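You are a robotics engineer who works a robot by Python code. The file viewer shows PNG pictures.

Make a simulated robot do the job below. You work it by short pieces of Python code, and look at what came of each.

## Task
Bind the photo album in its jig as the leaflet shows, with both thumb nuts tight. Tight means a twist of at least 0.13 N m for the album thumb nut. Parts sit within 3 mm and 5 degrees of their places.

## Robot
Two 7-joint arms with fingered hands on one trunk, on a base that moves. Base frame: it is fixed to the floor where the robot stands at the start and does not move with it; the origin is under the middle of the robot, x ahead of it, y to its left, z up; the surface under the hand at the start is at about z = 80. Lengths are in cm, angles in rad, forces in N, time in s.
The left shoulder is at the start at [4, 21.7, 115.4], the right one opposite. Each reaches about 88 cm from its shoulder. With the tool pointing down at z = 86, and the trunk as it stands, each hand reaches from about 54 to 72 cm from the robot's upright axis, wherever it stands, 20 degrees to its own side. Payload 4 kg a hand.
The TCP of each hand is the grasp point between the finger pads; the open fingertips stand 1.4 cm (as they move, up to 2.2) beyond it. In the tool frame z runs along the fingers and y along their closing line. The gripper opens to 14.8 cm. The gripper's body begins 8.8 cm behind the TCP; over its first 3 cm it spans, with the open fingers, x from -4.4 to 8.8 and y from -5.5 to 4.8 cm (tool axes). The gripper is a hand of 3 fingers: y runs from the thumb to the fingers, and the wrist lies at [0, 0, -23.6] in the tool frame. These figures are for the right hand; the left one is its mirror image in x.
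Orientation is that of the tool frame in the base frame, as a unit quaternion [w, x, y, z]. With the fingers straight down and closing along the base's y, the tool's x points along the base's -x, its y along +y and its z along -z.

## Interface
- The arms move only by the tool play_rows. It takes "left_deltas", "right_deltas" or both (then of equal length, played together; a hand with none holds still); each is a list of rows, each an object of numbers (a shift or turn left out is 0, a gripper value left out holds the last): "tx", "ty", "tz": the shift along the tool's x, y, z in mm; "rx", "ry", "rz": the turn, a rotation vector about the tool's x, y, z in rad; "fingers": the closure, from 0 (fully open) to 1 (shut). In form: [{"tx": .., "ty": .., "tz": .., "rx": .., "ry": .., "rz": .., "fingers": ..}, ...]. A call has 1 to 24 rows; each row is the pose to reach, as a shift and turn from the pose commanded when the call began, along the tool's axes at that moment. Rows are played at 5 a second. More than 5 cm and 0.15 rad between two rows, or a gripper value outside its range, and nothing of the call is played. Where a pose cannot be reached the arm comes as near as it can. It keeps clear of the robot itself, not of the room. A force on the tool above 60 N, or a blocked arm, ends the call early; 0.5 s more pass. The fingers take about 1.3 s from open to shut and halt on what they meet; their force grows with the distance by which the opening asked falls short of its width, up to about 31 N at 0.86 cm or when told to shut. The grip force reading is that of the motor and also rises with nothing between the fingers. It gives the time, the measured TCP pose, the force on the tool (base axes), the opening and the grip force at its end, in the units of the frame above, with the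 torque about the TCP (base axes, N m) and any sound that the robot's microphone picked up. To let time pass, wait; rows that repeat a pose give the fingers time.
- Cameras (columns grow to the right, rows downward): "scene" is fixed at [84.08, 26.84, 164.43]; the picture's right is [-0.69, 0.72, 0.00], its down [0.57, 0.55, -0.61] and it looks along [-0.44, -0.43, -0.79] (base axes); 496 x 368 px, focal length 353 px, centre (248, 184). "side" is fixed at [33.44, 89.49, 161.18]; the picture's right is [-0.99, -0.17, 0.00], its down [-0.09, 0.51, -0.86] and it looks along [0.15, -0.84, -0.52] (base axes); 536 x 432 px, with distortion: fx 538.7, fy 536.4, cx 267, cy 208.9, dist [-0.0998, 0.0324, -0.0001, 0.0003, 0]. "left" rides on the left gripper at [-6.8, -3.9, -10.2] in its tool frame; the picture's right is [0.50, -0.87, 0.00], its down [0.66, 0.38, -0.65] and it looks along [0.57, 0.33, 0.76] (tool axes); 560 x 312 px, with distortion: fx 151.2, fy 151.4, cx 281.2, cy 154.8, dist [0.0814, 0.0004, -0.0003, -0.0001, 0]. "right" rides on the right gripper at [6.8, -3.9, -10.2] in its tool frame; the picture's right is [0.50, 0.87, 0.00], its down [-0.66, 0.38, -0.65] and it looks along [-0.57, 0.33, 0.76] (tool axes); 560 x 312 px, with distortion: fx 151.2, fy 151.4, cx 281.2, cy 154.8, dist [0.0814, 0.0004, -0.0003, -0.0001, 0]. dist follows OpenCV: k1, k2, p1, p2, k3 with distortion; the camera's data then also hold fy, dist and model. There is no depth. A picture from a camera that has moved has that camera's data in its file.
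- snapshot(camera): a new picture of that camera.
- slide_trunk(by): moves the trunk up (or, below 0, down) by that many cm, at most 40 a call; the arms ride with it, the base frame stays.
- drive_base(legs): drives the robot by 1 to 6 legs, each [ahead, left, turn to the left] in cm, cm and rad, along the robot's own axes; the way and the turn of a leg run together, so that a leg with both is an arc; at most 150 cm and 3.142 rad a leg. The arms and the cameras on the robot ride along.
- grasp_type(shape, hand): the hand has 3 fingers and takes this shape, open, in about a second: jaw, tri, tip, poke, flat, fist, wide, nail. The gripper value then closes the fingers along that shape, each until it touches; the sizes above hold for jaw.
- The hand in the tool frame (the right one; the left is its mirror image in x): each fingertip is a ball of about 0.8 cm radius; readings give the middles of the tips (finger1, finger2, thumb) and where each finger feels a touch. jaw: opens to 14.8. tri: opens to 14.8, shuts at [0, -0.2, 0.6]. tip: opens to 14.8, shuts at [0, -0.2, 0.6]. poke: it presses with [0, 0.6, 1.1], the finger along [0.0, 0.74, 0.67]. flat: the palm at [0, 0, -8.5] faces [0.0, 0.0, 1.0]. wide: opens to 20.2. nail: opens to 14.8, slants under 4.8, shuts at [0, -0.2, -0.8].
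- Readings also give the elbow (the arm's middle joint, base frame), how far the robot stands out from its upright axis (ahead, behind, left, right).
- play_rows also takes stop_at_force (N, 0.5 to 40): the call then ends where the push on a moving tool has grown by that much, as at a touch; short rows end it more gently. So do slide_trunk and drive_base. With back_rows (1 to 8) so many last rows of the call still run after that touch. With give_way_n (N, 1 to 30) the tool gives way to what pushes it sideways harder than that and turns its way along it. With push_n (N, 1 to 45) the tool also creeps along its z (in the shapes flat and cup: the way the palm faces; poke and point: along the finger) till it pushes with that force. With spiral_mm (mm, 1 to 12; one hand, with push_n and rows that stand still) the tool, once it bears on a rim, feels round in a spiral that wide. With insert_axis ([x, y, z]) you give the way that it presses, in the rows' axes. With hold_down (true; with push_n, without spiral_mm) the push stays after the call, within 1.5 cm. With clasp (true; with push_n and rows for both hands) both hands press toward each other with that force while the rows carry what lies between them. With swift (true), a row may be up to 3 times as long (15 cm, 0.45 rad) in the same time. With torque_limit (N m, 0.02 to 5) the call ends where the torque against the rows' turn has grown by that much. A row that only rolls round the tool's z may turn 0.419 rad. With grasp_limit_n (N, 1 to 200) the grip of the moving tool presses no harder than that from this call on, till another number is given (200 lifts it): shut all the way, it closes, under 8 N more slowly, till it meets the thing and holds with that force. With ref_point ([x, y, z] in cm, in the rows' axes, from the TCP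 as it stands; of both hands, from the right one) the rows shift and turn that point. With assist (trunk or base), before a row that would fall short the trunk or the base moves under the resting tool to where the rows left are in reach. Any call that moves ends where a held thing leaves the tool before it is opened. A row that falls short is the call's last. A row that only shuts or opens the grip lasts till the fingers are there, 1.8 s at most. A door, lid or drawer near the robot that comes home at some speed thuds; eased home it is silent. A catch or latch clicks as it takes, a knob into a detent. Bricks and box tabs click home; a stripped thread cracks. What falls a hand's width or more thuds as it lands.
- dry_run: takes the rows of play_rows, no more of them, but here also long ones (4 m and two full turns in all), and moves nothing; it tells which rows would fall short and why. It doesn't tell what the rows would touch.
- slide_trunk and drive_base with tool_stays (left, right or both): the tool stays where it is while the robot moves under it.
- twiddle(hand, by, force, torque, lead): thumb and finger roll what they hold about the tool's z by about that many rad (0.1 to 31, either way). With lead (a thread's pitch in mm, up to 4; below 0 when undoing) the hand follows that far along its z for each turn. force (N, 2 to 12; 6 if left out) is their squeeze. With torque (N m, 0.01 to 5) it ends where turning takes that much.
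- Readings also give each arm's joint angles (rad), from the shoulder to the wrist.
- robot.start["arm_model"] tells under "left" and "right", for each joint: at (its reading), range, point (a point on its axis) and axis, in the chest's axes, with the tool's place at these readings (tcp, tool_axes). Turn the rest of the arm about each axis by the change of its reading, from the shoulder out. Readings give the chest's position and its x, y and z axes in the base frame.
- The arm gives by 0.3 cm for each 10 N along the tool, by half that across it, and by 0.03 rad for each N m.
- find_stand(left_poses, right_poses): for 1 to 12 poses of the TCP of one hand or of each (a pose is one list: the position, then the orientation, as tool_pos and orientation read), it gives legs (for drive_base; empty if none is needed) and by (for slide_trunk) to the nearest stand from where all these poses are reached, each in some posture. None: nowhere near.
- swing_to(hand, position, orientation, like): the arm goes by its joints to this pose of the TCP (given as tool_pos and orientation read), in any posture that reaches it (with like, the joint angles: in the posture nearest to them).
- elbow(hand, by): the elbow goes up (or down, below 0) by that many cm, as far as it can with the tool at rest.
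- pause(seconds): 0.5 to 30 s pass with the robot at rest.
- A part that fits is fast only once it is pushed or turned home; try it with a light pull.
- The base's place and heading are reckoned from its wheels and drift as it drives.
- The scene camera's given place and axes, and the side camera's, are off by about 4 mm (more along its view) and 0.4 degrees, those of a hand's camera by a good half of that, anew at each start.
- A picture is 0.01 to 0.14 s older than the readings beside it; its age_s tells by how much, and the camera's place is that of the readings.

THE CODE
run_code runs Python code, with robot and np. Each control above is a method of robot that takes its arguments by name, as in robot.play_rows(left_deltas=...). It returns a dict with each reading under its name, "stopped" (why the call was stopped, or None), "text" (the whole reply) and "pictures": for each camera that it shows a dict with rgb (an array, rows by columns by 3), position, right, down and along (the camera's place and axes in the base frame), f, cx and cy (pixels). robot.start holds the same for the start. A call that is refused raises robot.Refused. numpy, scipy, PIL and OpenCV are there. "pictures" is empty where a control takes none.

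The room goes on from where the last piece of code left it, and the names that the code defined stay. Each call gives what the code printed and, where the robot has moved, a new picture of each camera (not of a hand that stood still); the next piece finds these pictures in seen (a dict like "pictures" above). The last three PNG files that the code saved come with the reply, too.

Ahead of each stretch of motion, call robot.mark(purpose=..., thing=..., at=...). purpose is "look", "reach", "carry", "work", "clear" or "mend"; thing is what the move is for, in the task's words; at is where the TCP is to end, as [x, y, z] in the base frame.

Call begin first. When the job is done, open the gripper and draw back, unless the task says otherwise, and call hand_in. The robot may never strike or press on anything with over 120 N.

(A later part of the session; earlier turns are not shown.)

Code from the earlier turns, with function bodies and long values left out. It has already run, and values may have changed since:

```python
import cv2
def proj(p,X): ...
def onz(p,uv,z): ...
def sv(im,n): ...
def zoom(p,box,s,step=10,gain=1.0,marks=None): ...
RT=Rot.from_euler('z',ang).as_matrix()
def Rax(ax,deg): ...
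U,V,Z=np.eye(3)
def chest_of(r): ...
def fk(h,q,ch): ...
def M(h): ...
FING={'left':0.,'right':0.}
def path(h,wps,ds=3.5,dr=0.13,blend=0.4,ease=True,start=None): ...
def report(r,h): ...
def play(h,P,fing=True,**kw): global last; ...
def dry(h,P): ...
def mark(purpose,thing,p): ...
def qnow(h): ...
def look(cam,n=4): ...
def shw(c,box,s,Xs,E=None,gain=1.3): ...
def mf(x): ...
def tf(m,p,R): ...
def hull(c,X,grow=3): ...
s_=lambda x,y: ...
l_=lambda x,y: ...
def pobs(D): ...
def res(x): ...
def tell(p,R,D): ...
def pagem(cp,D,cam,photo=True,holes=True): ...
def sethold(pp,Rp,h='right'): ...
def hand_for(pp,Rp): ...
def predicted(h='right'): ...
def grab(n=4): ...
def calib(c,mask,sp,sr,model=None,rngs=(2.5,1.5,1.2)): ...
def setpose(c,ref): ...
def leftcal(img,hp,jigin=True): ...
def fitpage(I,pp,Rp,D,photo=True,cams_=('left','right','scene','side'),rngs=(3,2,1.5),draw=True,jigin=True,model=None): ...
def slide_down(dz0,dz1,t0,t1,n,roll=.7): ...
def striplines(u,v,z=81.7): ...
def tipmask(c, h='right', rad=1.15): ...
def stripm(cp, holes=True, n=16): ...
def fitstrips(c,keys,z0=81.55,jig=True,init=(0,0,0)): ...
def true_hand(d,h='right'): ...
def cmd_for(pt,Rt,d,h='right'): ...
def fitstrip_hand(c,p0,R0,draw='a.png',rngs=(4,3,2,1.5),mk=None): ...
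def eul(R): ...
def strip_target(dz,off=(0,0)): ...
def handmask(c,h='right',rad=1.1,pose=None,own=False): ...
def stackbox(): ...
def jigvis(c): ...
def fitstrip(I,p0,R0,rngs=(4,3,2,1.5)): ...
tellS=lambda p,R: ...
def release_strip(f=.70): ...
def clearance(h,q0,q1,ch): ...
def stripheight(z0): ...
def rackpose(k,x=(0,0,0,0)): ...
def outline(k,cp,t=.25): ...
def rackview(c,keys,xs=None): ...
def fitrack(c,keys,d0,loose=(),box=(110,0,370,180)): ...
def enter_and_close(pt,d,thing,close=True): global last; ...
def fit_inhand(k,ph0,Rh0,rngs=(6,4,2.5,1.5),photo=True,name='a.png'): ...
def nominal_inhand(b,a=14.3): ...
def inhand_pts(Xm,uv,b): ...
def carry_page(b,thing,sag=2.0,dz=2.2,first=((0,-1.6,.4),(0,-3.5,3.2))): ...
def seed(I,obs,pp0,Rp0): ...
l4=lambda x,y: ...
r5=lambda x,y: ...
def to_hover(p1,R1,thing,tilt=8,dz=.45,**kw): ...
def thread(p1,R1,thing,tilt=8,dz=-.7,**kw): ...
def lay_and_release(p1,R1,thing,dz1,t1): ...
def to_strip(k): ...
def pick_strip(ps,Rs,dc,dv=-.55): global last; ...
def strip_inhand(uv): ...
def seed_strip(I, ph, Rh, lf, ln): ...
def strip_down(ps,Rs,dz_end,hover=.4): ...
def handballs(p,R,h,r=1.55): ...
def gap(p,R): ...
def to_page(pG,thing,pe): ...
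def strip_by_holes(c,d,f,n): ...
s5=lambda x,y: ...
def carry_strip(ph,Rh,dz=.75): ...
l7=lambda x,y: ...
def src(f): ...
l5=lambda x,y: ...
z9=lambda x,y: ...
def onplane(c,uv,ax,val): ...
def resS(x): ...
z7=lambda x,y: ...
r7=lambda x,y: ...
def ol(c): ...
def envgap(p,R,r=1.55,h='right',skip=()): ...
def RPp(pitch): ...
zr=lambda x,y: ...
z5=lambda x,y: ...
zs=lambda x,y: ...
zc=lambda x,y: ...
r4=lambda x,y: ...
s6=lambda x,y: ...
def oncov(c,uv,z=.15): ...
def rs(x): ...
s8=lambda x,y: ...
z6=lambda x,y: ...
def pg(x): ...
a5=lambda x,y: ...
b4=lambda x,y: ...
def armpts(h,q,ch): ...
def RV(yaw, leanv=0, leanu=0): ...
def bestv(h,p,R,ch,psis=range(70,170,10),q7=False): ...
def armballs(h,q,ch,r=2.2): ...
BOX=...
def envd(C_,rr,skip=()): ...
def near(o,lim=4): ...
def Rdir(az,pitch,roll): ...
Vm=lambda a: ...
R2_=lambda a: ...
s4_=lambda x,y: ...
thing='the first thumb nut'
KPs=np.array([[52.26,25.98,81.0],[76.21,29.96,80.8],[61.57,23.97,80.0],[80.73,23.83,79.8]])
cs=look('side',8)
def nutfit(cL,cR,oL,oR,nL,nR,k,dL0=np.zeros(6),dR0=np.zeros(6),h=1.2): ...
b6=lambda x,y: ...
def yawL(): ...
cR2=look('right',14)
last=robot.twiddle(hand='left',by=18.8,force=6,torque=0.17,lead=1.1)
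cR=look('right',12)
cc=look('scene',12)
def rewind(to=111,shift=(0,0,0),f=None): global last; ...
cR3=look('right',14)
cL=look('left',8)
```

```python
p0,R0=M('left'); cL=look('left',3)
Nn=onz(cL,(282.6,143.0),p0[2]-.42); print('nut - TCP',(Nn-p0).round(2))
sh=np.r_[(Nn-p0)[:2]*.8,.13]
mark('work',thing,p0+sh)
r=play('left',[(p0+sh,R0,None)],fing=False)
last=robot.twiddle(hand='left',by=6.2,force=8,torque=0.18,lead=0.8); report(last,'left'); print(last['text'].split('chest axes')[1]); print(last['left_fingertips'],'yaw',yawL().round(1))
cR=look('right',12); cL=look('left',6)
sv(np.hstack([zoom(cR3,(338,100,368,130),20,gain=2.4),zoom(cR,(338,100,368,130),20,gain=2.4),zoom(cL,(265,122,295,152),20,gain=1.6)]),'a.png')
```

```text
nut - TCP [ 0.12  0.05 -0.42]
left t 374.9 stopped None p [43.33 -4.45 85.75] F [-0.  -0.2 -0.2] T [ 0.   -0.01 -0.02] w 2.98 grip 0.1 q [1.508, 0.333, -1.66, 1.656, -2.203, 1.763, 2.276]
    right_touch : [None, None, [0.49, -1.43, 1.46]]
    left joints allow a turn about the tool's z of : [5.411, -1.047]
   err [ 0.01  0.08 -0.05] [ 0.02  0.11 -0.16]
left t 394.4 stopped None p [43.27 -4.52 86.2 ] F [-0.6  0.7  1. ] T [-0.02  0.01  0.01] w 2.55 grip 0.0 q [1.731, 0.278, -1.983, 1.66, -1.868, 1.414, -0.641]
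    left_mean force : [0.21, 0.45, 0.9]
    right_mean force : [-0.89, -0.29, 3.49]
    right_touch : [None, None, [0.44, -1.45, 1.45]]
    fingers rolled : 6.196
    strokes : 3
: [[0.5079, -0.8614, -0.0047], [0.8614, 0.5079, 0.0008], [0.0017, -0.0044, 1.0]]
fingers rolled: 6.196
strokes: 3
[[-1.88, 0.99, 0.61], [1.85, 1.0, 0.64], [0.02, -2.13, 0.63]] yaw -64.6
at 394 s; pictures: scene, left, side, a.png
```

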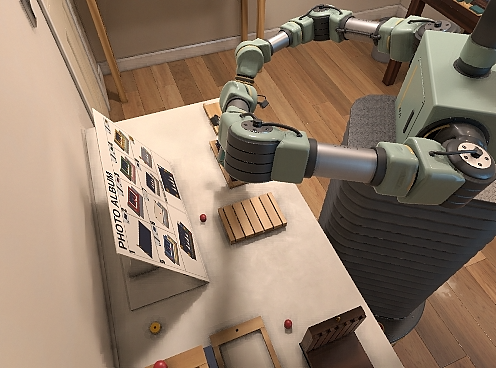

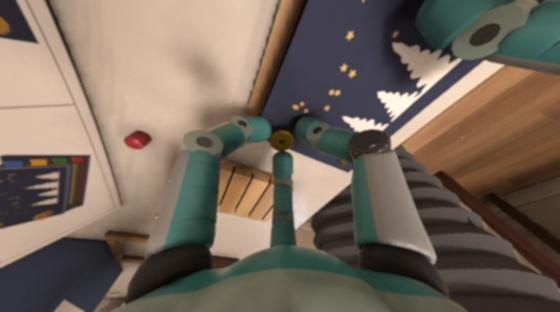

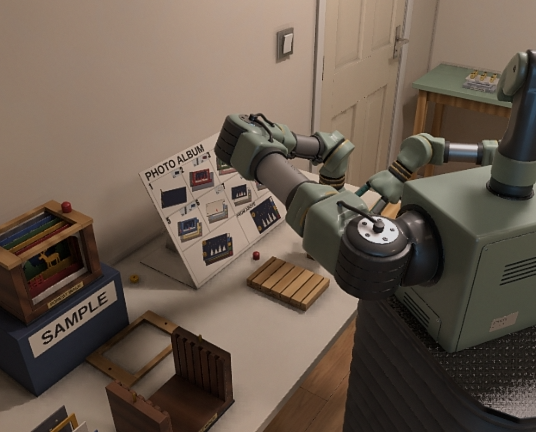

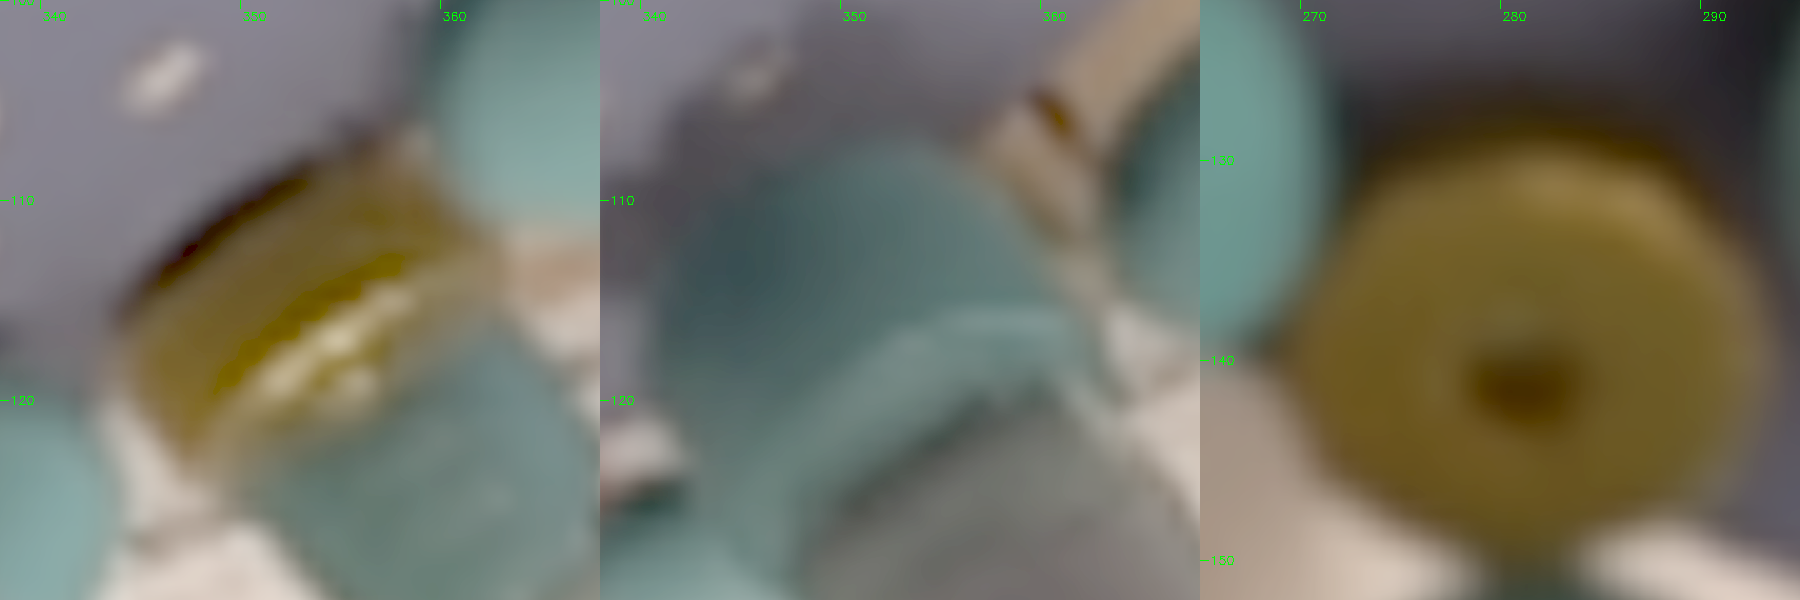

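```python
p0,R0=M('left'); pe=np.array([43.30,-4.49,85.72])
mark('work',thing,pe)
r=play('left',[(p0,R0,.79),((p0+pe)/2,R0,.79),(pe,R0,.79)],stop_at_force=3); print(last['left_fingertips'])
last=robot.play_rows(left_deltas=[{'fingers':1.0}],grasp_limit_n=18); FING['left']=1.; report(last,'left'); print(last['left_fingertips'])
cL=look('left',6); sv(zoom(cL,(255,112,310,167),14,gain=1.6),'a.png')
```

```text
left t 395.6 stopped None p [43.31 -4.6  85.59] F [0.3 0.5 1.2] T [-0.    0.01  0.03] w 3.19 grip 0.0 q [1.723, 0.278, -1.984, 1.655, -1.871, 1.408, -0.641]
    left_touch : [None, None, [0.56, -2.47, 1.49]]
    right_touch : [None, None, [0.52, -1.44, 1.45]]
    left joints allow a turn about the tool's z of : [2.269, -4.189]
   err [ 0.01 -0.11 -0.13] [0. 0. 0.]
[[-2.1, 1.23, 0.57], [2.09, 1.23, 0.61], [0.0, -2.28, 0.63]]
left t 396.8 stopped None p [43.28 -4.63 85.55] F [-2.8 -0.5 -0.2] T [-0.06  0.05  0.  ] w 1.85 grip 15.1 q [1.723, 0.278, -1.984, 1.655, -1.871, 1.407, -0.641]
    left_mean force : [-0.93, -0.21, 1.65]
    left_touch : [[-0.89, 0.53, 0.5], [1.06, 0.6, 0.57], [0.12, -0.97, 0.63]]
    right_mean force : [0.16, -0.02, 3.38]
    right_touch : [None, None, [0.48, -1.43, 1.49]]
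    left joints allow a turn about the tool's z of : [2.269, -4.189]
[[-1.34, 0.74, 0.46], [1.42, 0.79, 0.47], [0.06, -1.5, 0.53]]
at 397 s; pictures: scene, left, side, a.png
```

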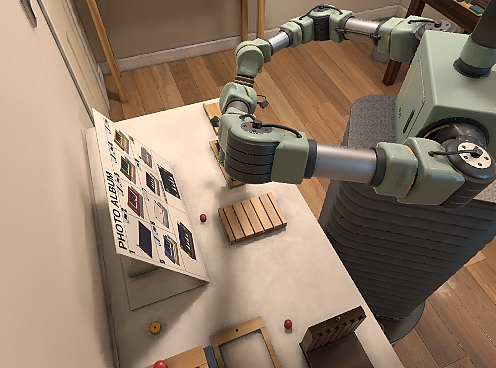

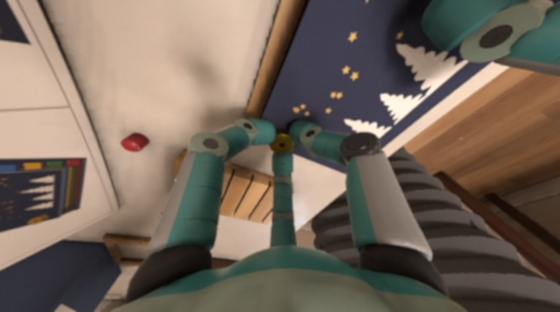

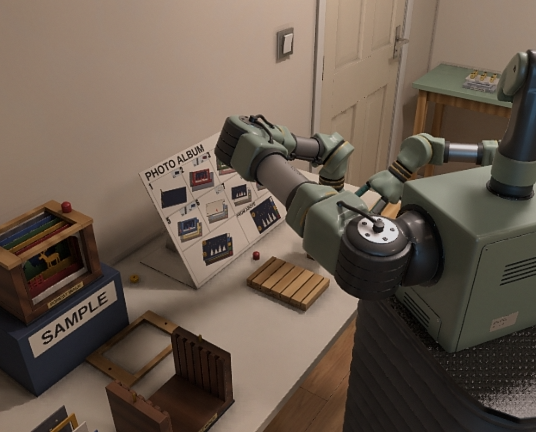

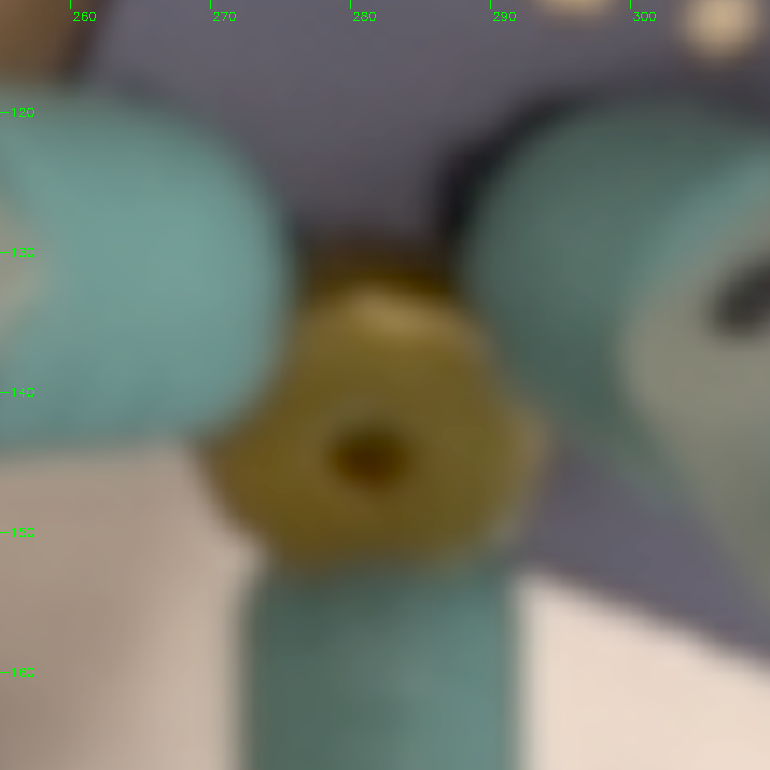

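```python
mark('work',thing,M('left')[0]); y0=yawL()
last=robot.play_rows(left_deltas=[{'rz':float(a),'fingers':1.0} for a in np.arange(1,17)*.12],torque_limit=0.18); report(last,'left'); print(last['text'].split('chest axes')[1]); print(last['left_fingertips'],'turned',((y0-yawL())%360).round(1))
cL=look('left',6); sv(zoom(cL,(255,112,310,167),14,gain=1.6),'a.png')
```

```text
left t 398.5 stopped stopped in row 6 (left hand): the torque grew by the amount asked; the commanded pose is now the measured one p [43.21 -4.35 85.63] F [-2.   2.4  1.2] T [-0.04 -0.01  0.22] w 1.8 grip 17.9 q [1.745, 0.267, -2.025, 1.658, -1.831, 1.365, -1.169]
    left_touch : [[-0.99, 0.63, 0.44], [0.87, 0.42, 0.26], [0.0, -0.91, 0.4]]
    right_touch : [None, None, [0.54, -1.46, 1.47]]
    left joints allow a turn about the tool's z of : [1.745, -4.712]
    stopped in row 6 (left hand) : the torque grew by the amount asked; the commanded pose is now the measured one
: [[0.5081, -0.8613, -0.0043], [0.8613, 0.5081, 0.0005], [0.0017, -0.004, 1.0]]
stopped in row 6 (left hand): the torque grew by the amount asked; the commanded pose is now the measured one
[[-1.22, 0.88, 0.37], [1.3, 0.38, 0.28], [0.01, -1.16, 0.39]] turned 31.0
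at 399 s; pictures: scene, left, side, a.png
```

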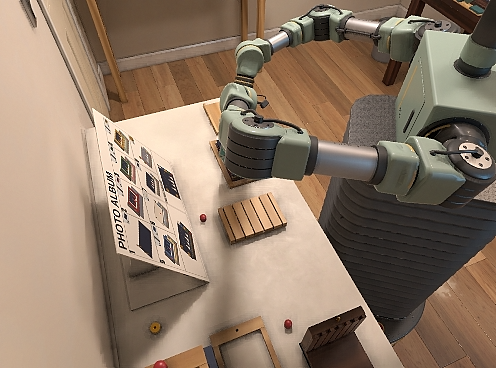

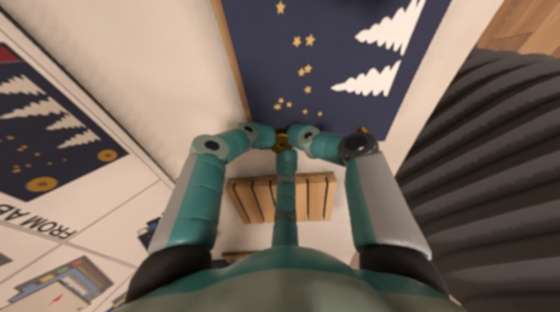

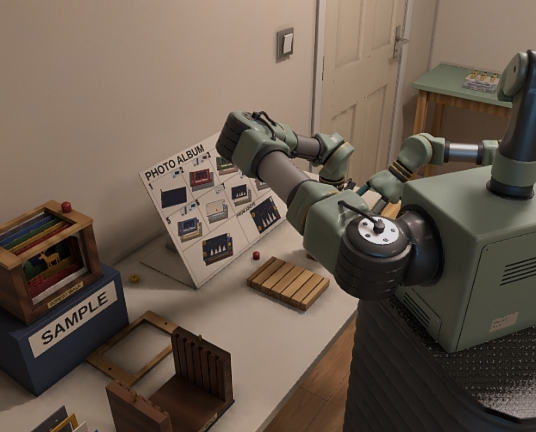

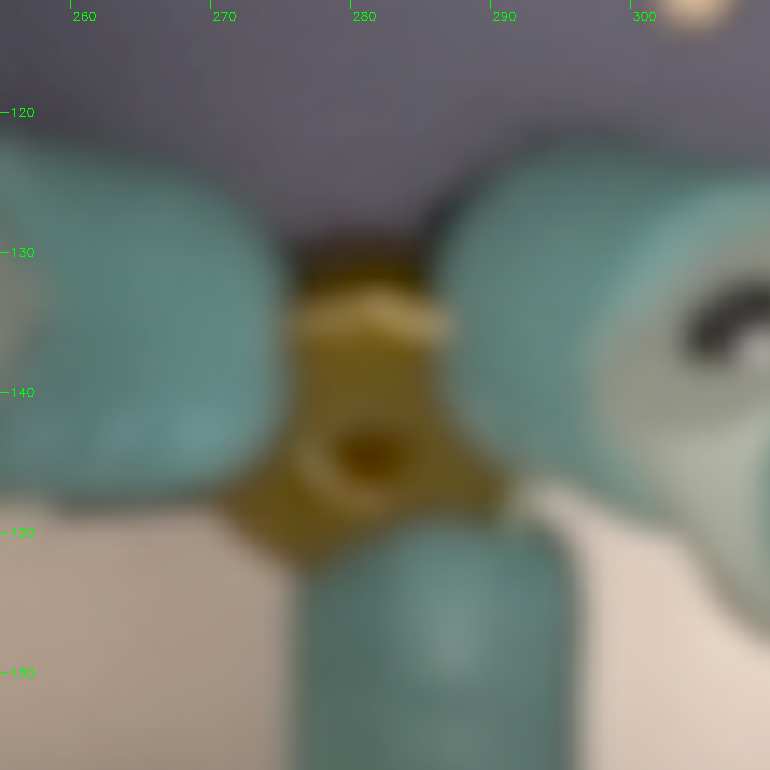

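```python
last=robot.pause(seconds=0.5); report(last,'left')
p0,R0=M('left'); R1_=Rax(Z,8)@R0; pe=p0+[0,0,4.5]
mark('clear',thing,pe)
P=[(p0,Rax(Z,4)@R0,.9),(p0+[0,0,.1],R1_,.82),(p0+[0,0,.4],R1_,.78),(p0+[0,0,1.5],R1_,.77),(p0+[0,0,3],Rax(Z,14)@R0,.77),(pe,Rax(Z,21)@R0,.77)]
r=play('left',P); print(last['left_fingertips'],'yaw',yawL().round(1))
cR4=look('right',14); cL=look('left',8)
sv(np.hstack([zoom(cR3,(338,100,368,130),20,gain=2.4),zoom(cR4,(338,100,368,130),20,gain=2.0),zoom(cL,(266,105,296,135),20,gain=1.6)]),'a.png')
sv(zoom(cR4,(320,30,440,135),9,gain=1.4),'b.png')
```

```text
left t 399.1 stopped None p [43.21 -4.34 85.65] F [-3.   3.   1.1] T [-0.05  0.01  0.2 ] w 1.76 grip 18.0 q [1.745, 0.267, -2.025, 1.658, -1.831, 1.365, -1.166]
    left_mean force : [-1.73, 2.97, 0.83]
    left_touch : [[-1.0, 0.56, 0.42], [0.92, 0.38, 0.33], [0.01, -0.9, 0.39]]
    right_mean force : [0.6, 0.17, 2.12]
    right_touch : [None, None, [0.53, -1.52, 1.49]]
left t 402.1 stopped None p [43.28 -4.64 89.97] F [ 0.5  0.2 -0.3] T [0.   0.   0.04] w 3.46 grip 0.0 q [1.812, 0.281, -1.972, 1.669, -1.803, 1.454, -0.85]
    right_touch : [None, None, [0.56, -1.44, 1.54]]
    left joints allow a turn about the tool's z of : [2.094, -4.363]
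   err [ 0.07 -0.3  -0.18] [-0.21 -0.35 -0.06]
[[-2.23, 1.23, 0.57], [2.23, 1.3, 0.57], [-0.03, -2.54, 0.58]] yaw -74.5
at 402 s; pictures: scene, left, side, a.png, b.png
```

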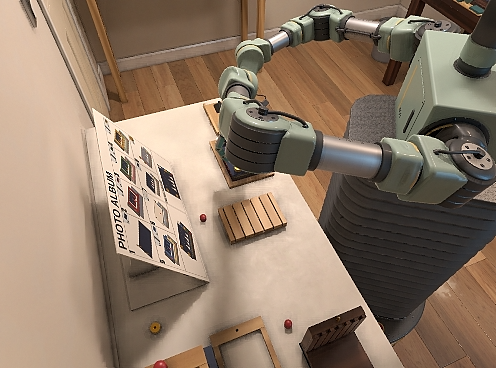

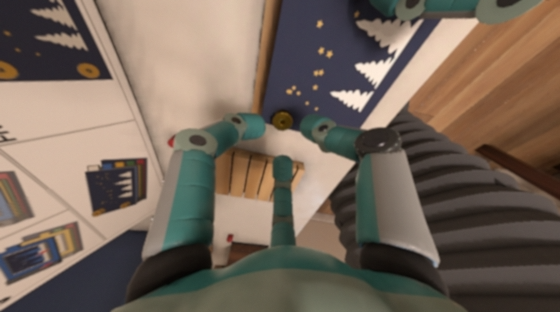

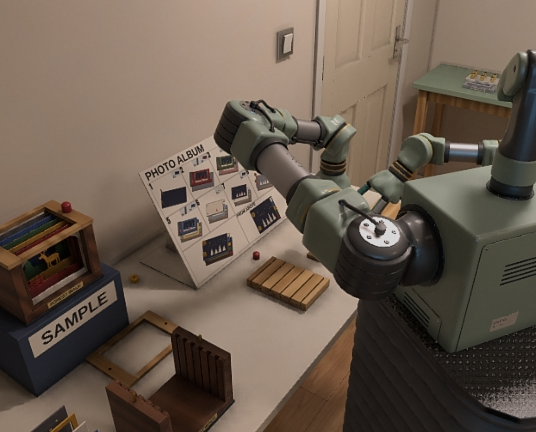

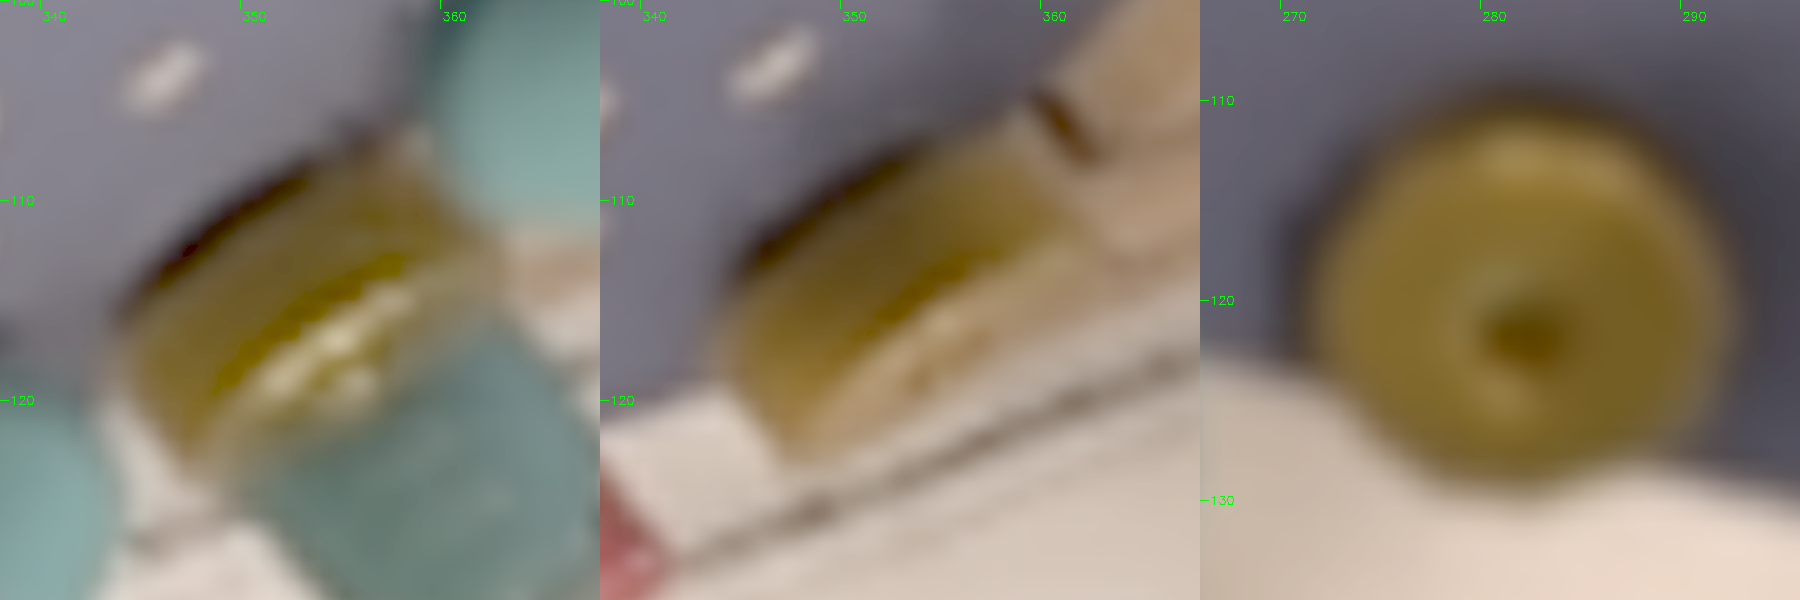

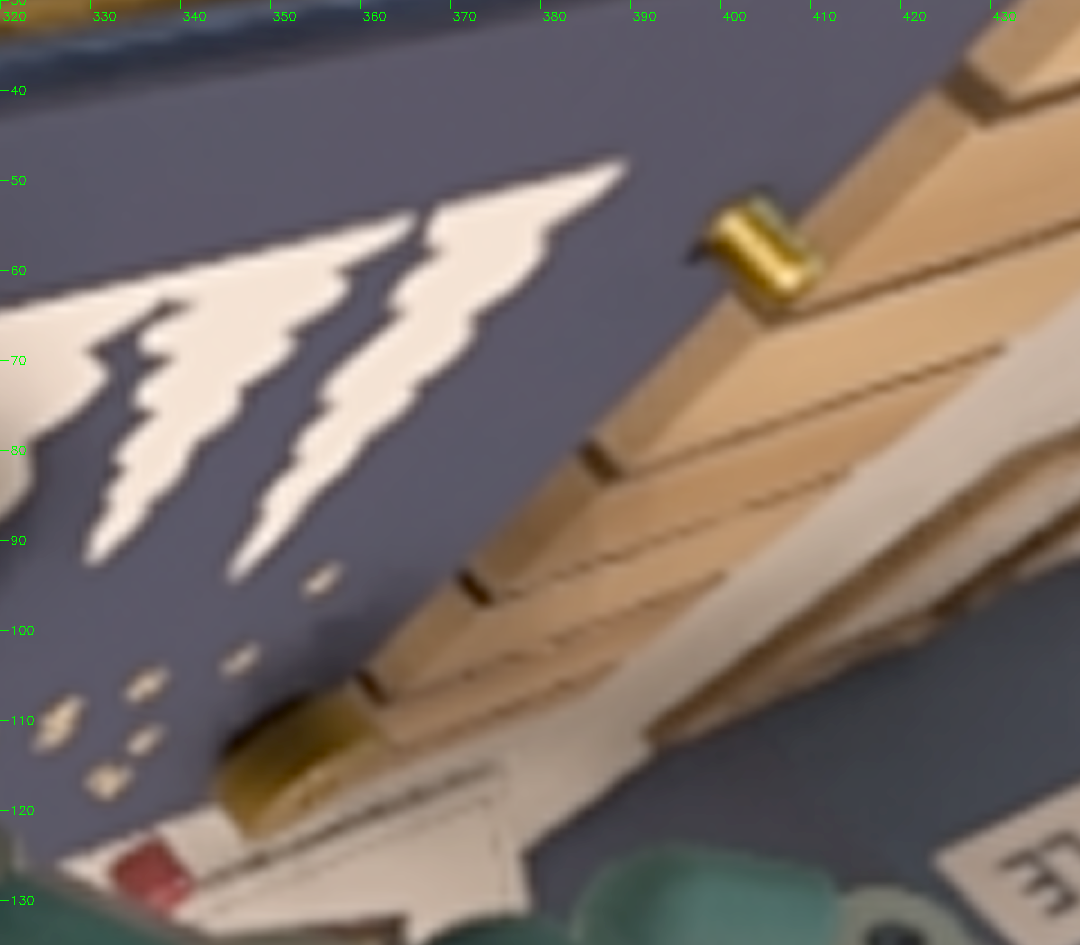

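```python
Xs_=onz(cs if False else look('side',1),s4_(413,380),94.3); print('sample front right bottom',Xs_.round(1),'top',onplane(look('side',1),s4_(370,158),1,Xs_[1]).round(1))
thing='the second thumb nut'
p0,R0=M('left'); RB=RV(155,2); DRF=np.array([-.05,.4,.25])   # reported minus true, near nut B
pBh=np.array([76.2,29.96,84.3])+DRF+[0,.15,0]
WP=[(np.array([47,8,93.]),RV(10),.77),(np.array([53,26,92.]),RV(110),.77),(np.array([62,33,88.5]),RV(155,1),.77),(np.array([72,32.6,86.]),RB,.77),(pBh,RB,.77)]
P=path('left',WP,ds=3.2,dr=.14,blend=.35); print(len(P))
ch=chest_of(last)
def checkP(P,psis=(88,100,115),lim=3.5,r=2.5):
    for a in P:
        o={}; q7=[]
        for ps in psis:
            b=bestv('left',a[0],a[1],ch,[ps])
            if b[2] is None: o['noik']=-1; continue
            C_,rr=armballs('left',b[2],ch,r); C_=C_+(a[0]-DRF-fk('left',b[2],ch)[0]); q7.append(round(float(b[2][6]),1))
            for k,v in envd(C_,rr).items(): o[k]=min(o.get(k,99),v)
        print(a[0].round(1),q7[:1],near(o,lim))
checkP(P[::2]+[P[-1],(pBh+[0,-.15,-2.9],RB,0)])
dry('left',P)
```

```text
sample front right bottom [67.5 44.2 94.3] top [ 67.4  44.2 107.5]
35
[43.5 -3.9 90.1] [-1.0] {}
[44.2 -1.6 90.7] [-0.7] {}
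[44.9  0.8 91.3] [-0.4] {}
[45.6  3.1 91.8] [-0.2] {}
[46.3  5.5 92.3] [0.1] {}
[47.   8.  92.6] [0.3] {}
[47.9 10.6 92.8] [0.6] {}
[48.8 13.4 92.7] [0.8] {}
[49.7 16.2 92.5] [1.0] {}
[50.7 19.  92.4] [1.2] {}
[51.6 21.8 92.2] [1.4] {}
[52.7 24.6 92. ] [1.6] {}
[54.8 27.3 91.3] [1.8] {}
[57.8 29.7 90.1] [1.9] {}
[61.1 32.1 88.9] [2.1] {}
[67.  32.8 87.3] [2.0] {'plinth': 2.7}
[72.9 32.1 85.7] [1.8] {'plinth': 3.4, 'sample': 1.6}
[76.2 30.5 84.6] [1.7] {'sample': 3.1, 'wall': 3.2, 'table': 2.9, 'leaf': 2.2}
[76.2 30.5 84.6] [1.7] {'sample': 3.1, 'wall': 3.2, 'table': 2.9, 'leaf': 2.2}
[76.2 30.4 81.6] [1.7] {'sample': 3.4, 'wall': 3.2, 'table': -0.0, 'leaf': 1.8}
dry: 35 left hand would fall short: row 13, 14, 15, 16, 17, 18 (row 13: joint 3, 7 at its end (1 is at the shoulder); short by 0.8 cm and 1.239 rad; another posture of the arm reaches the last pose; with assist the robot looks for a place from which the rows are in reach)
at 402 s; pictures: scene, side
```

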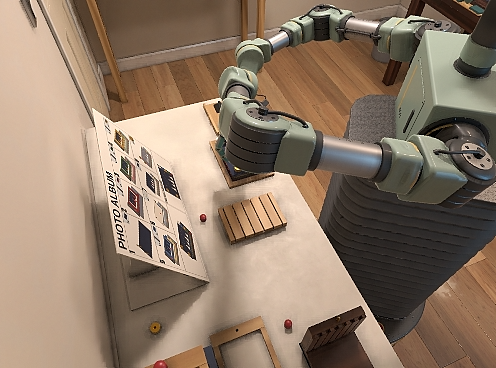

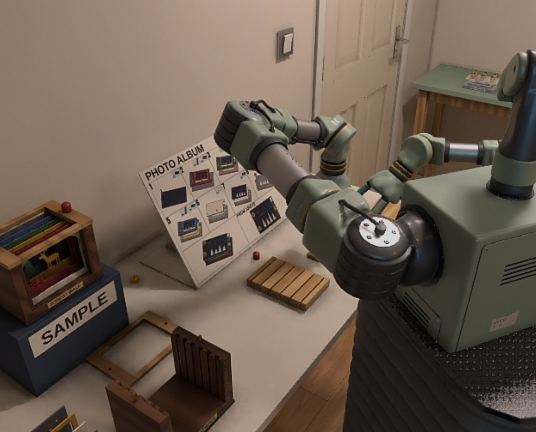

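```python
BOX['sample']=([67.4,44.0,94],[80,65,108.5])
mark('reach',thing,pBh)
if dry('left',P[:20]):
    r=play('left',P[:20])
    rest=P[20:]
    if not r['stopped'] and dry('left',rest[:10]):
        r=play('left',rest[:10]); print('elbow',(RT.T@np.array(last['left_elbow'])).round(1))
        q=qnow('left'); print(near(envd(*armballs('left',q,chest_of(last),2.5)),8))
cL=look('left',8); print(proj(cL,KPs).round(1))
sv(shw(cL,(160,20,520,220),3,[KPs],gain=1.4),'a.png')
```

```text
dry: 20 every row is in reach
left t 407.1 stopped None p [51.29 20.34 92.39] F [ 0.4 -0.2  0.2] T [ 0.    0.02 -0.03] w 3.46 grip 0.1 q [1.831, 1.04, -1.88, 2.077, -2.023, 1.714, 1.422]
    right_touch : [None, None, [0.5, -1.41, 1.41]]
    left joints allow a turn about the tool's z of : [4.538, -2.094]
   err [ 0.14 -0.08  0.08] [-0.36  0.03 -0.02]
dry: 10 every row is in reach
left t 410.4 stopped None p [63.63 32.89 88.24] F [ 0.1  0.4 -1.4] T [-0.01  0.   -0.01] w 3.46 grip 0.1 q [1.672, 1.257, -1.813, 1.674, -2.059, 1.682, 2.152]
    right_touch : [None, None, [0.51, -1.4, 1.55]]
    left joints allow a turn about the tool's z of : [5.236, -0.873]
   err [-0.33  0.05  0.21] [ 0.14 -0.04 -0.06]
elbow [ 46.   55.2 116.1]
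{'plinth': 2.8, 'sample': 6.0, 'frame': 6.0, 'table': 7.0, 'leaf': 6.3}
[[145.5  17.8]
 [297.7 176.6]
 [214.9 118.7]
 [278.1 193.8]]
at 411 s; pictures: scene, left, side, a.png
```

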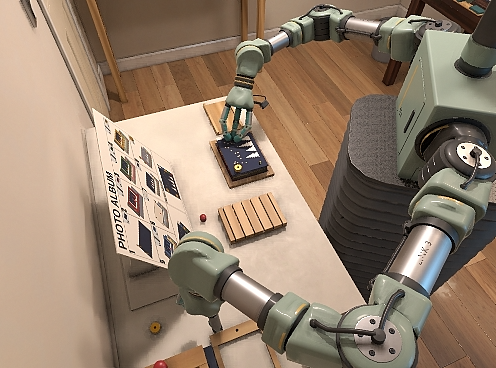

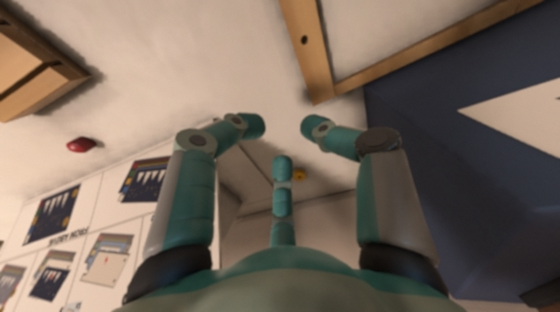

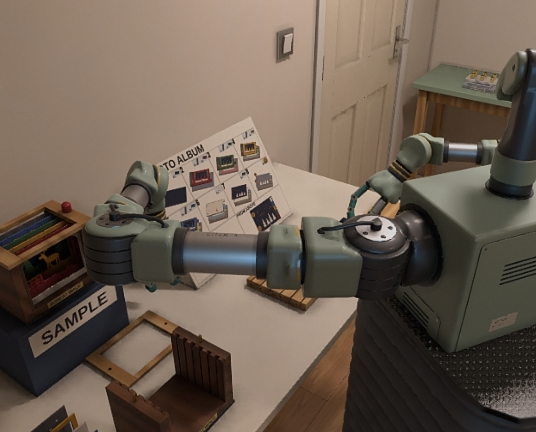

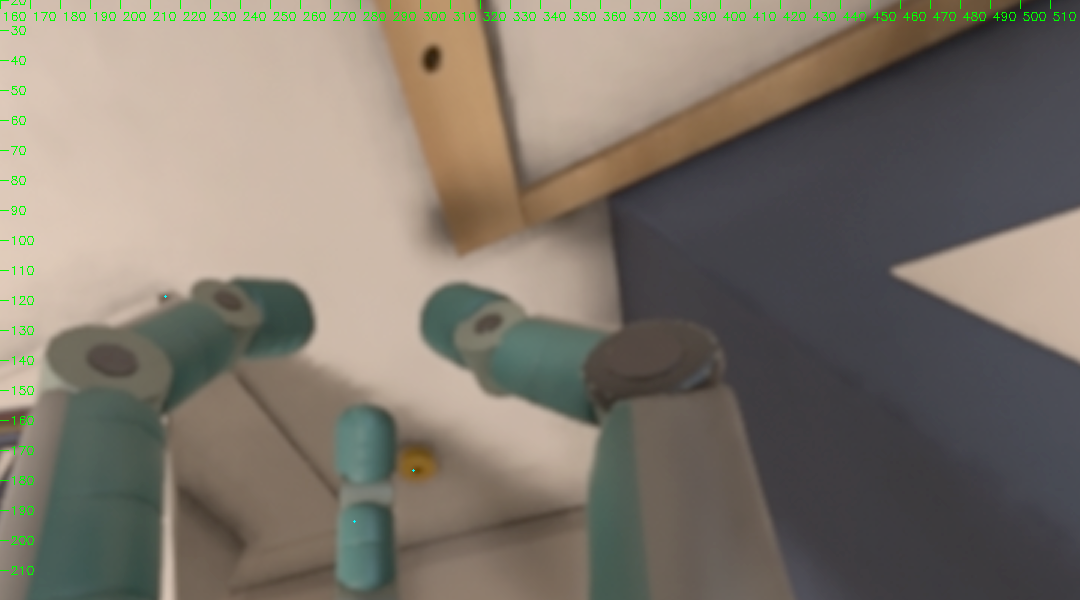

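```python
XB=onz(cL,(299.2,176.6),81.25); print('nut B',XB.round(2),'plinth corner',onz(cL,(363.3,86),80.05).round(1))
pBh=np.array([76.15,30.45,84.6])
P=path('left',[(np.array([71.5,32.1,86.2]),RB,.77),(pBh,RB,.77)],ds=1.8)
if dry('left',P):
    r=play('left',P,stop_at_force=5); print('elbow',(RT.T@np.array(last['left_elbow'])).round(1),near(envd(*armballs('left',qnow('left'),chest_of(last),2.5)),8))
cL=look('left',8); sv(zoom(cL,(230,70,335,175),9,gain=1.7),'a.png')
sv(np.hstack([zoom(look('scene',3),(100,220,240,360),5),zoom(look('side',3),(80,150,220,290),5,gain=1.3)]),'b.png')
```

```text
nut B [75.8  30.36 81.25] plinth corner [65.6 41.9 80. ]
dry: 9 every row is in reach
left t 416.3 stopped None p [76.47 30.57 84.25] F [ 1.3 -0.1 -0.3] T [-0.02 -0.01 -0.02] w 3.46 grip 0.0 q [1.534, 0.894, -1.813, 0.85, -1.854, 1.595, 1.717]
    right_touch : [None, None, [0.54, -1.41, 1.5]]
    left joints allow a turn about the tool's z of : [4.712, -1.222]
   err [ 0.32  0.12 -0.35] [ 0.38  0.28 -0.25]
elbow [ 51.1  43.2 114. ] {'plinth': 4.1, 'sample': 3.6, 'wall': 3.3, 'table': 3.0, 'leaf': 3.0}
at 416 s; pictures: scene, left, side, a.png, b.png
```

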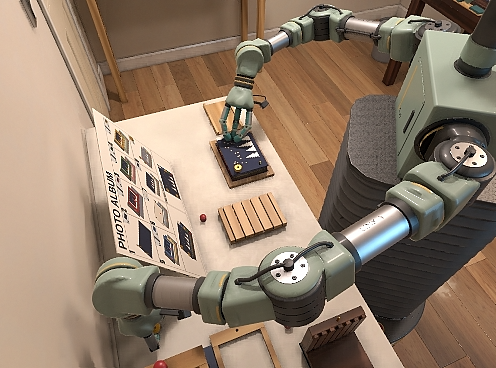

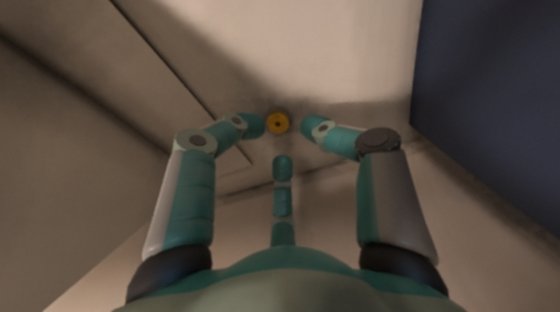

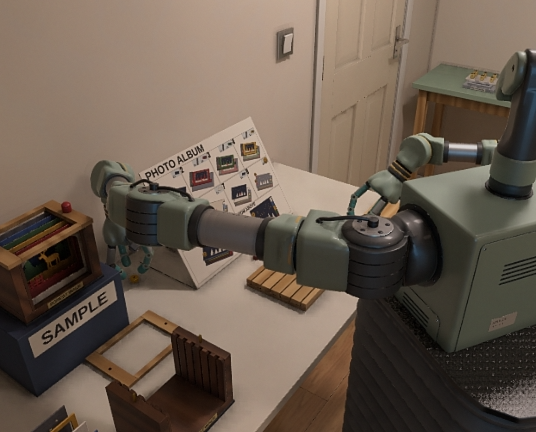

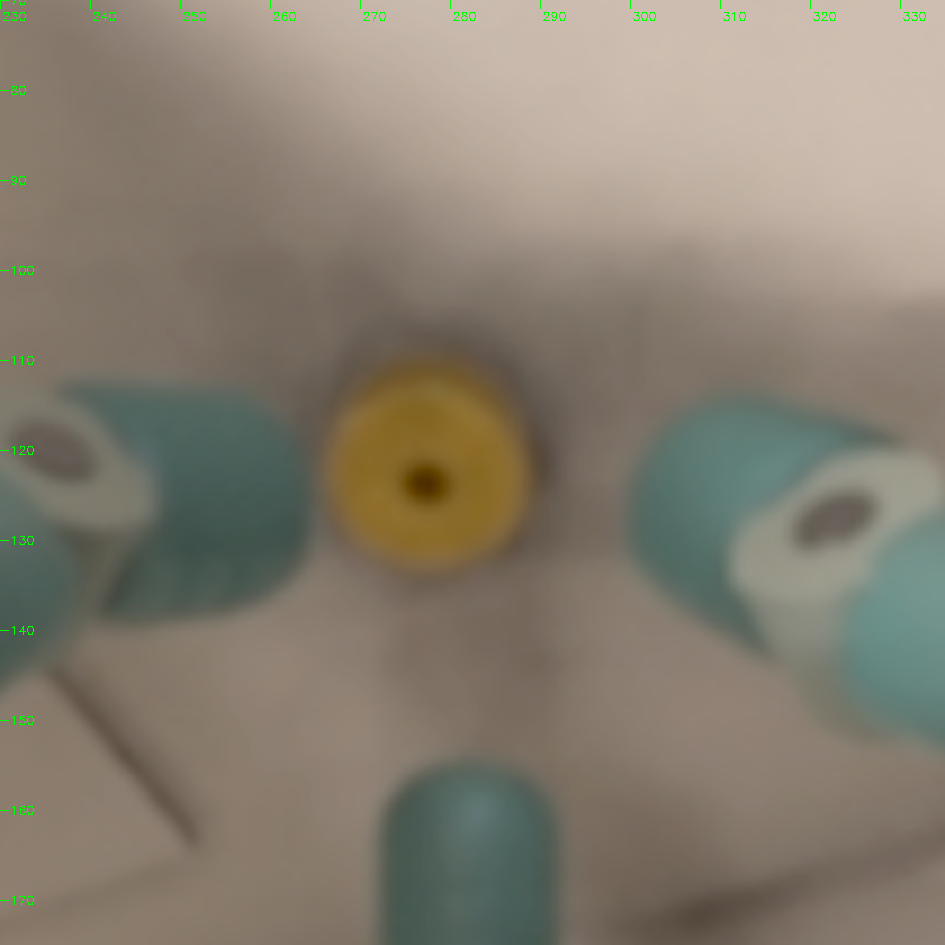

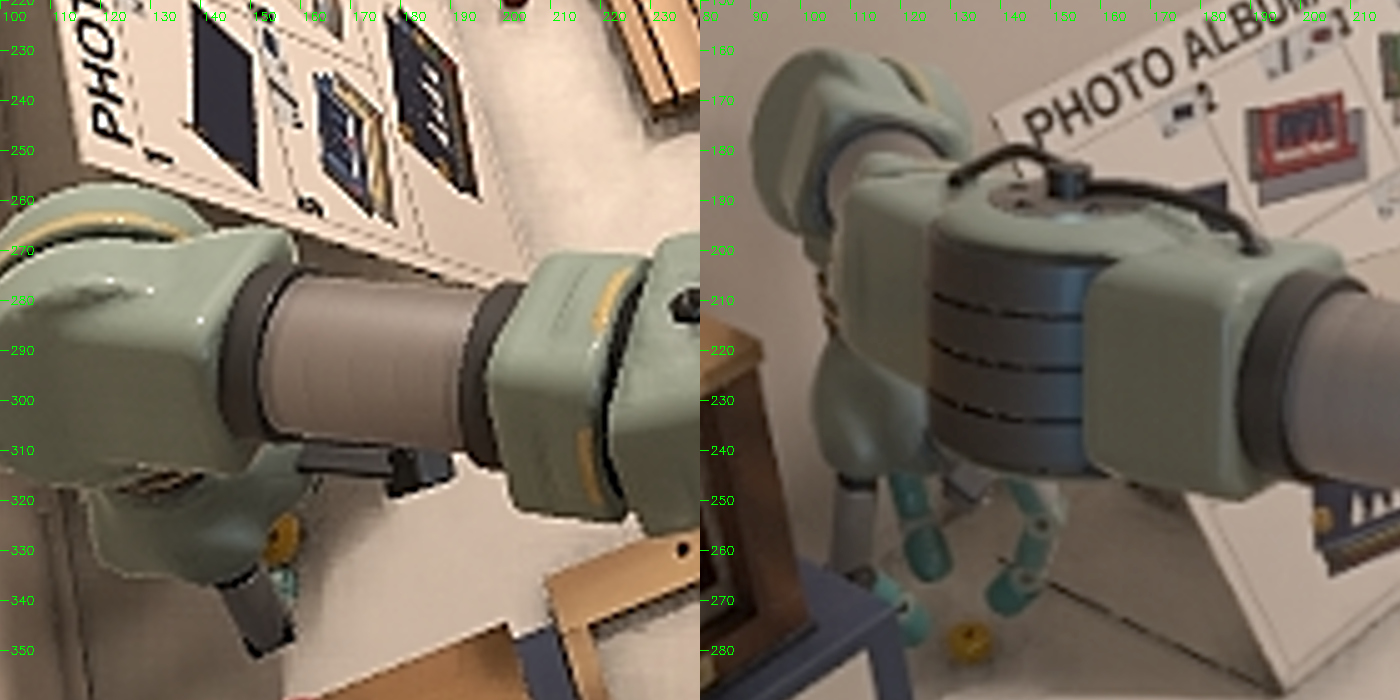

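```python
pl,Rl=M('left')
for z_ in (81.0,81.25,81.5):
    c0=onz(cL,(277.5,123.7),z_); print(z_,c0.round(2),np.linalg.norm(onz(cL,(266.4,122.7),z_)-onz(cL,(288.8,122.7),z_)).round(2))
c0=onz(cL,(277.5,123.7),81.25); pG=c0+[0,.02,.38]; print(pG.round(2))
mark('reach',thing,pG)
r=play('left',path('left',[(pG+[0,0,1.5],Rl,.77),(pG,Rl,.78)],ds=.55),stop_at_force=2.5); print(last['left_fingertips'])
cL=look('left',5); cs=look('side',8); pl,Rl=M('left'); T_=np.array(last['left_fingertips'])@Rl.T+pl
sv(np.hstack([zoom(cL,(245,105,320,180),9,gain=1.6),shw(cs,(112,255,157,300),15,[T_],gain=1.8)]),'a.png')
```

```text
81.0 [76.03 30.27 81.  ] 2.22
81.25 [75.91 30.34 81.25] 2.18
81.5 [75.78 30.42 81.5 ] 2.14
[75.91 30.36 81.63]
left t 418.6 stopped None p [75.83 30.35 81.7 ] F [-0.5  0.6  0.5] T [-0.03 -0.   -0.01] w 3.42 grip 0.1 q [1.482, 0.895, -1.794, 0.871, -1.847, 1.538, 1.761]
    right_touch : [None, None, [0.48, -1.44, 1.54]]
    left joints allow a turn about the tool's z of : [4.712, -1.222]
   err [-0.08 -0.01  0.07] [ 0.03 -0.11  0.  ]
[[-2.1, 1.14, 0.55], [2.23, 1.3, 0.57], [-0.03, -2.54, 0.58]]
at 419 s; pictures: scene, left, side, a.png
```

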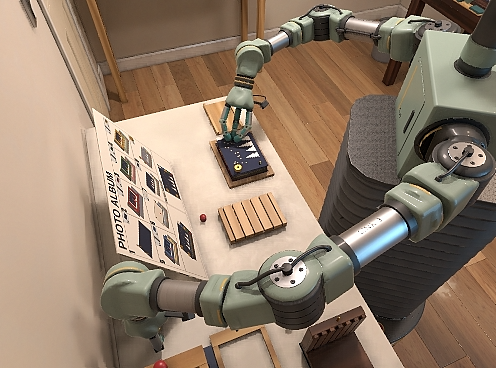

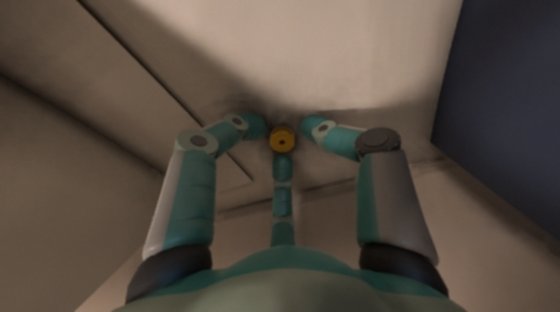

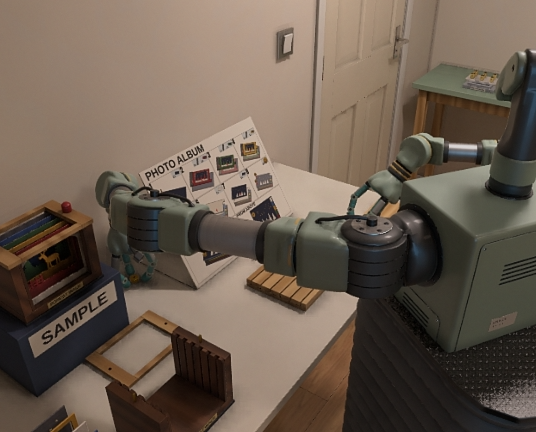

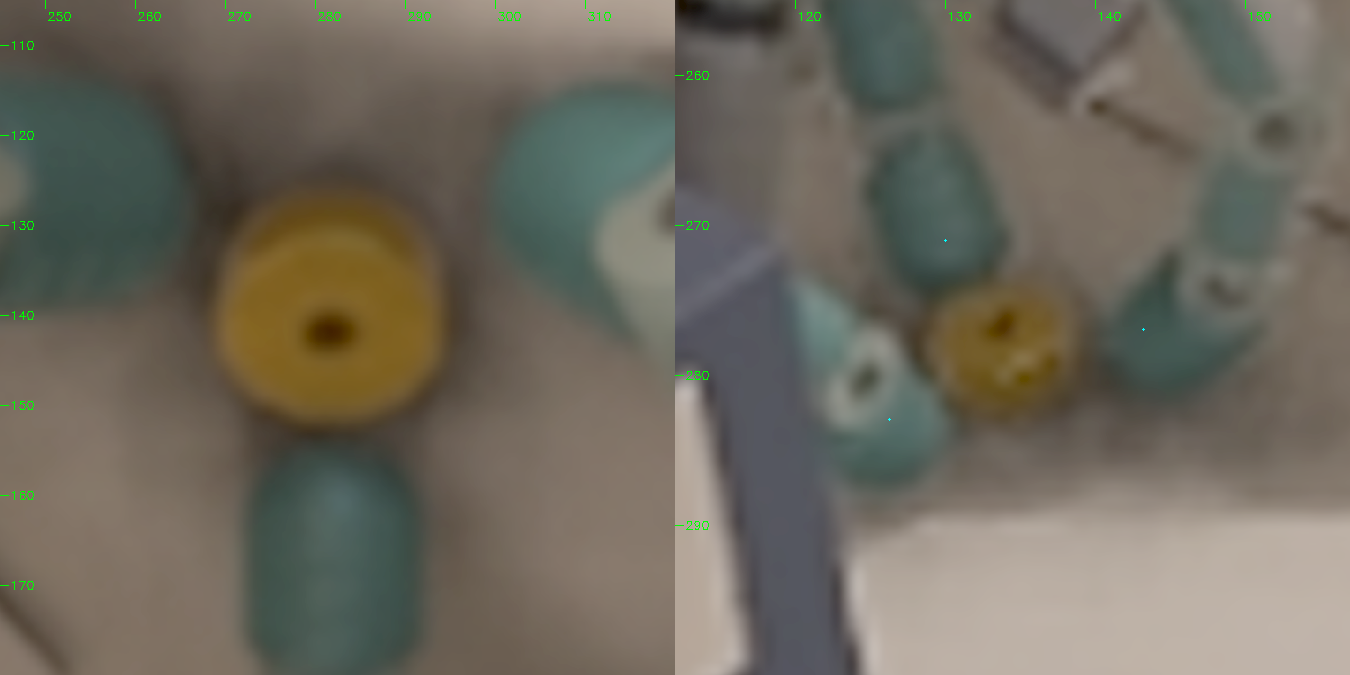

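```python
last=robot.play_rows(left_deltas=[{'fingers':1.0}],grasp_limit_n=12); FING['left']=1.; report(last,'left'); print(last['left_fingertips'])
a=zoom(look('left',3),(245,105,320,180),9,gain=1.6)
tt=last.get('left_touch')
if tt and all(t is not None for t in tt):
    p0,R0=M('left'); pe=p0+[-1,1.2,3.5]; mark('carry',thing,pe)
    play('left',path('left',[(p0+[0,.2,1.6],R0),(pe,R0)],ds=1.0)); print(last['left_fingertips'])
sv(np.hstack([a,zoom(look('left',3),(245,105,320,180),9,gain=1.6)]),'a.png')
```

```text
left t 420.0 stopped None p [75.82 30.36 81.7 ] F [ 0.3 -0.1  0.4] T [ 0.   -0.01  0.  ] w 1.61 grip 11.7 q [1.482, 0.895, -1.794, 0.871, -1.847, 1.538, 1.761]
    left_mean force : [-0.09, 0.21, 0.14]
    left_touch : [[-0.85, 0.35, 0.51], [1.03, 0.62, 0.54], [0.15, -1.0, 0.59]]
    right_mean force : [-0.06, -0.06, 1.05]
    right_touch : [None, None, [0.53, -1.41, 1.49]]
    left joints allow a turn about the tool's z of : [4.712, -1.222]
[[-1.25, 0.63, 0.52], [1.43, 0.84, 0.51], [-0.01, -1.38, 0.55]]
left t 421.7 stopped None p [74.98 31.7  85.19] F [ 0.8  0.4 -0.7] T [ 0.03 -0.01 -0.03] w 1.61 grip 11.9 q [1.566, 0.974, -1.815, 1.0, -1.888, 1.6, 1.789]
    left_touch : [[-0.66, 0.49, 0.56], [1.15, 0.58, 0.48], [0.2, -0.95, 0.51]]
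    right_touch : [None, None, [0.56, -1.43, 1.57]]
    left joints allow a turn about the tool's z of : [4.712, -1.222]
   err [ 0.15  0.14 -0.01] [0. 0. 0.]
[[-1.04, 0.58, 0.46], [1.43, 0.84, 0.51], [-0.01, -1.38, 0.55]]
at 422 s; pictures: scene, left, side, a.png
```

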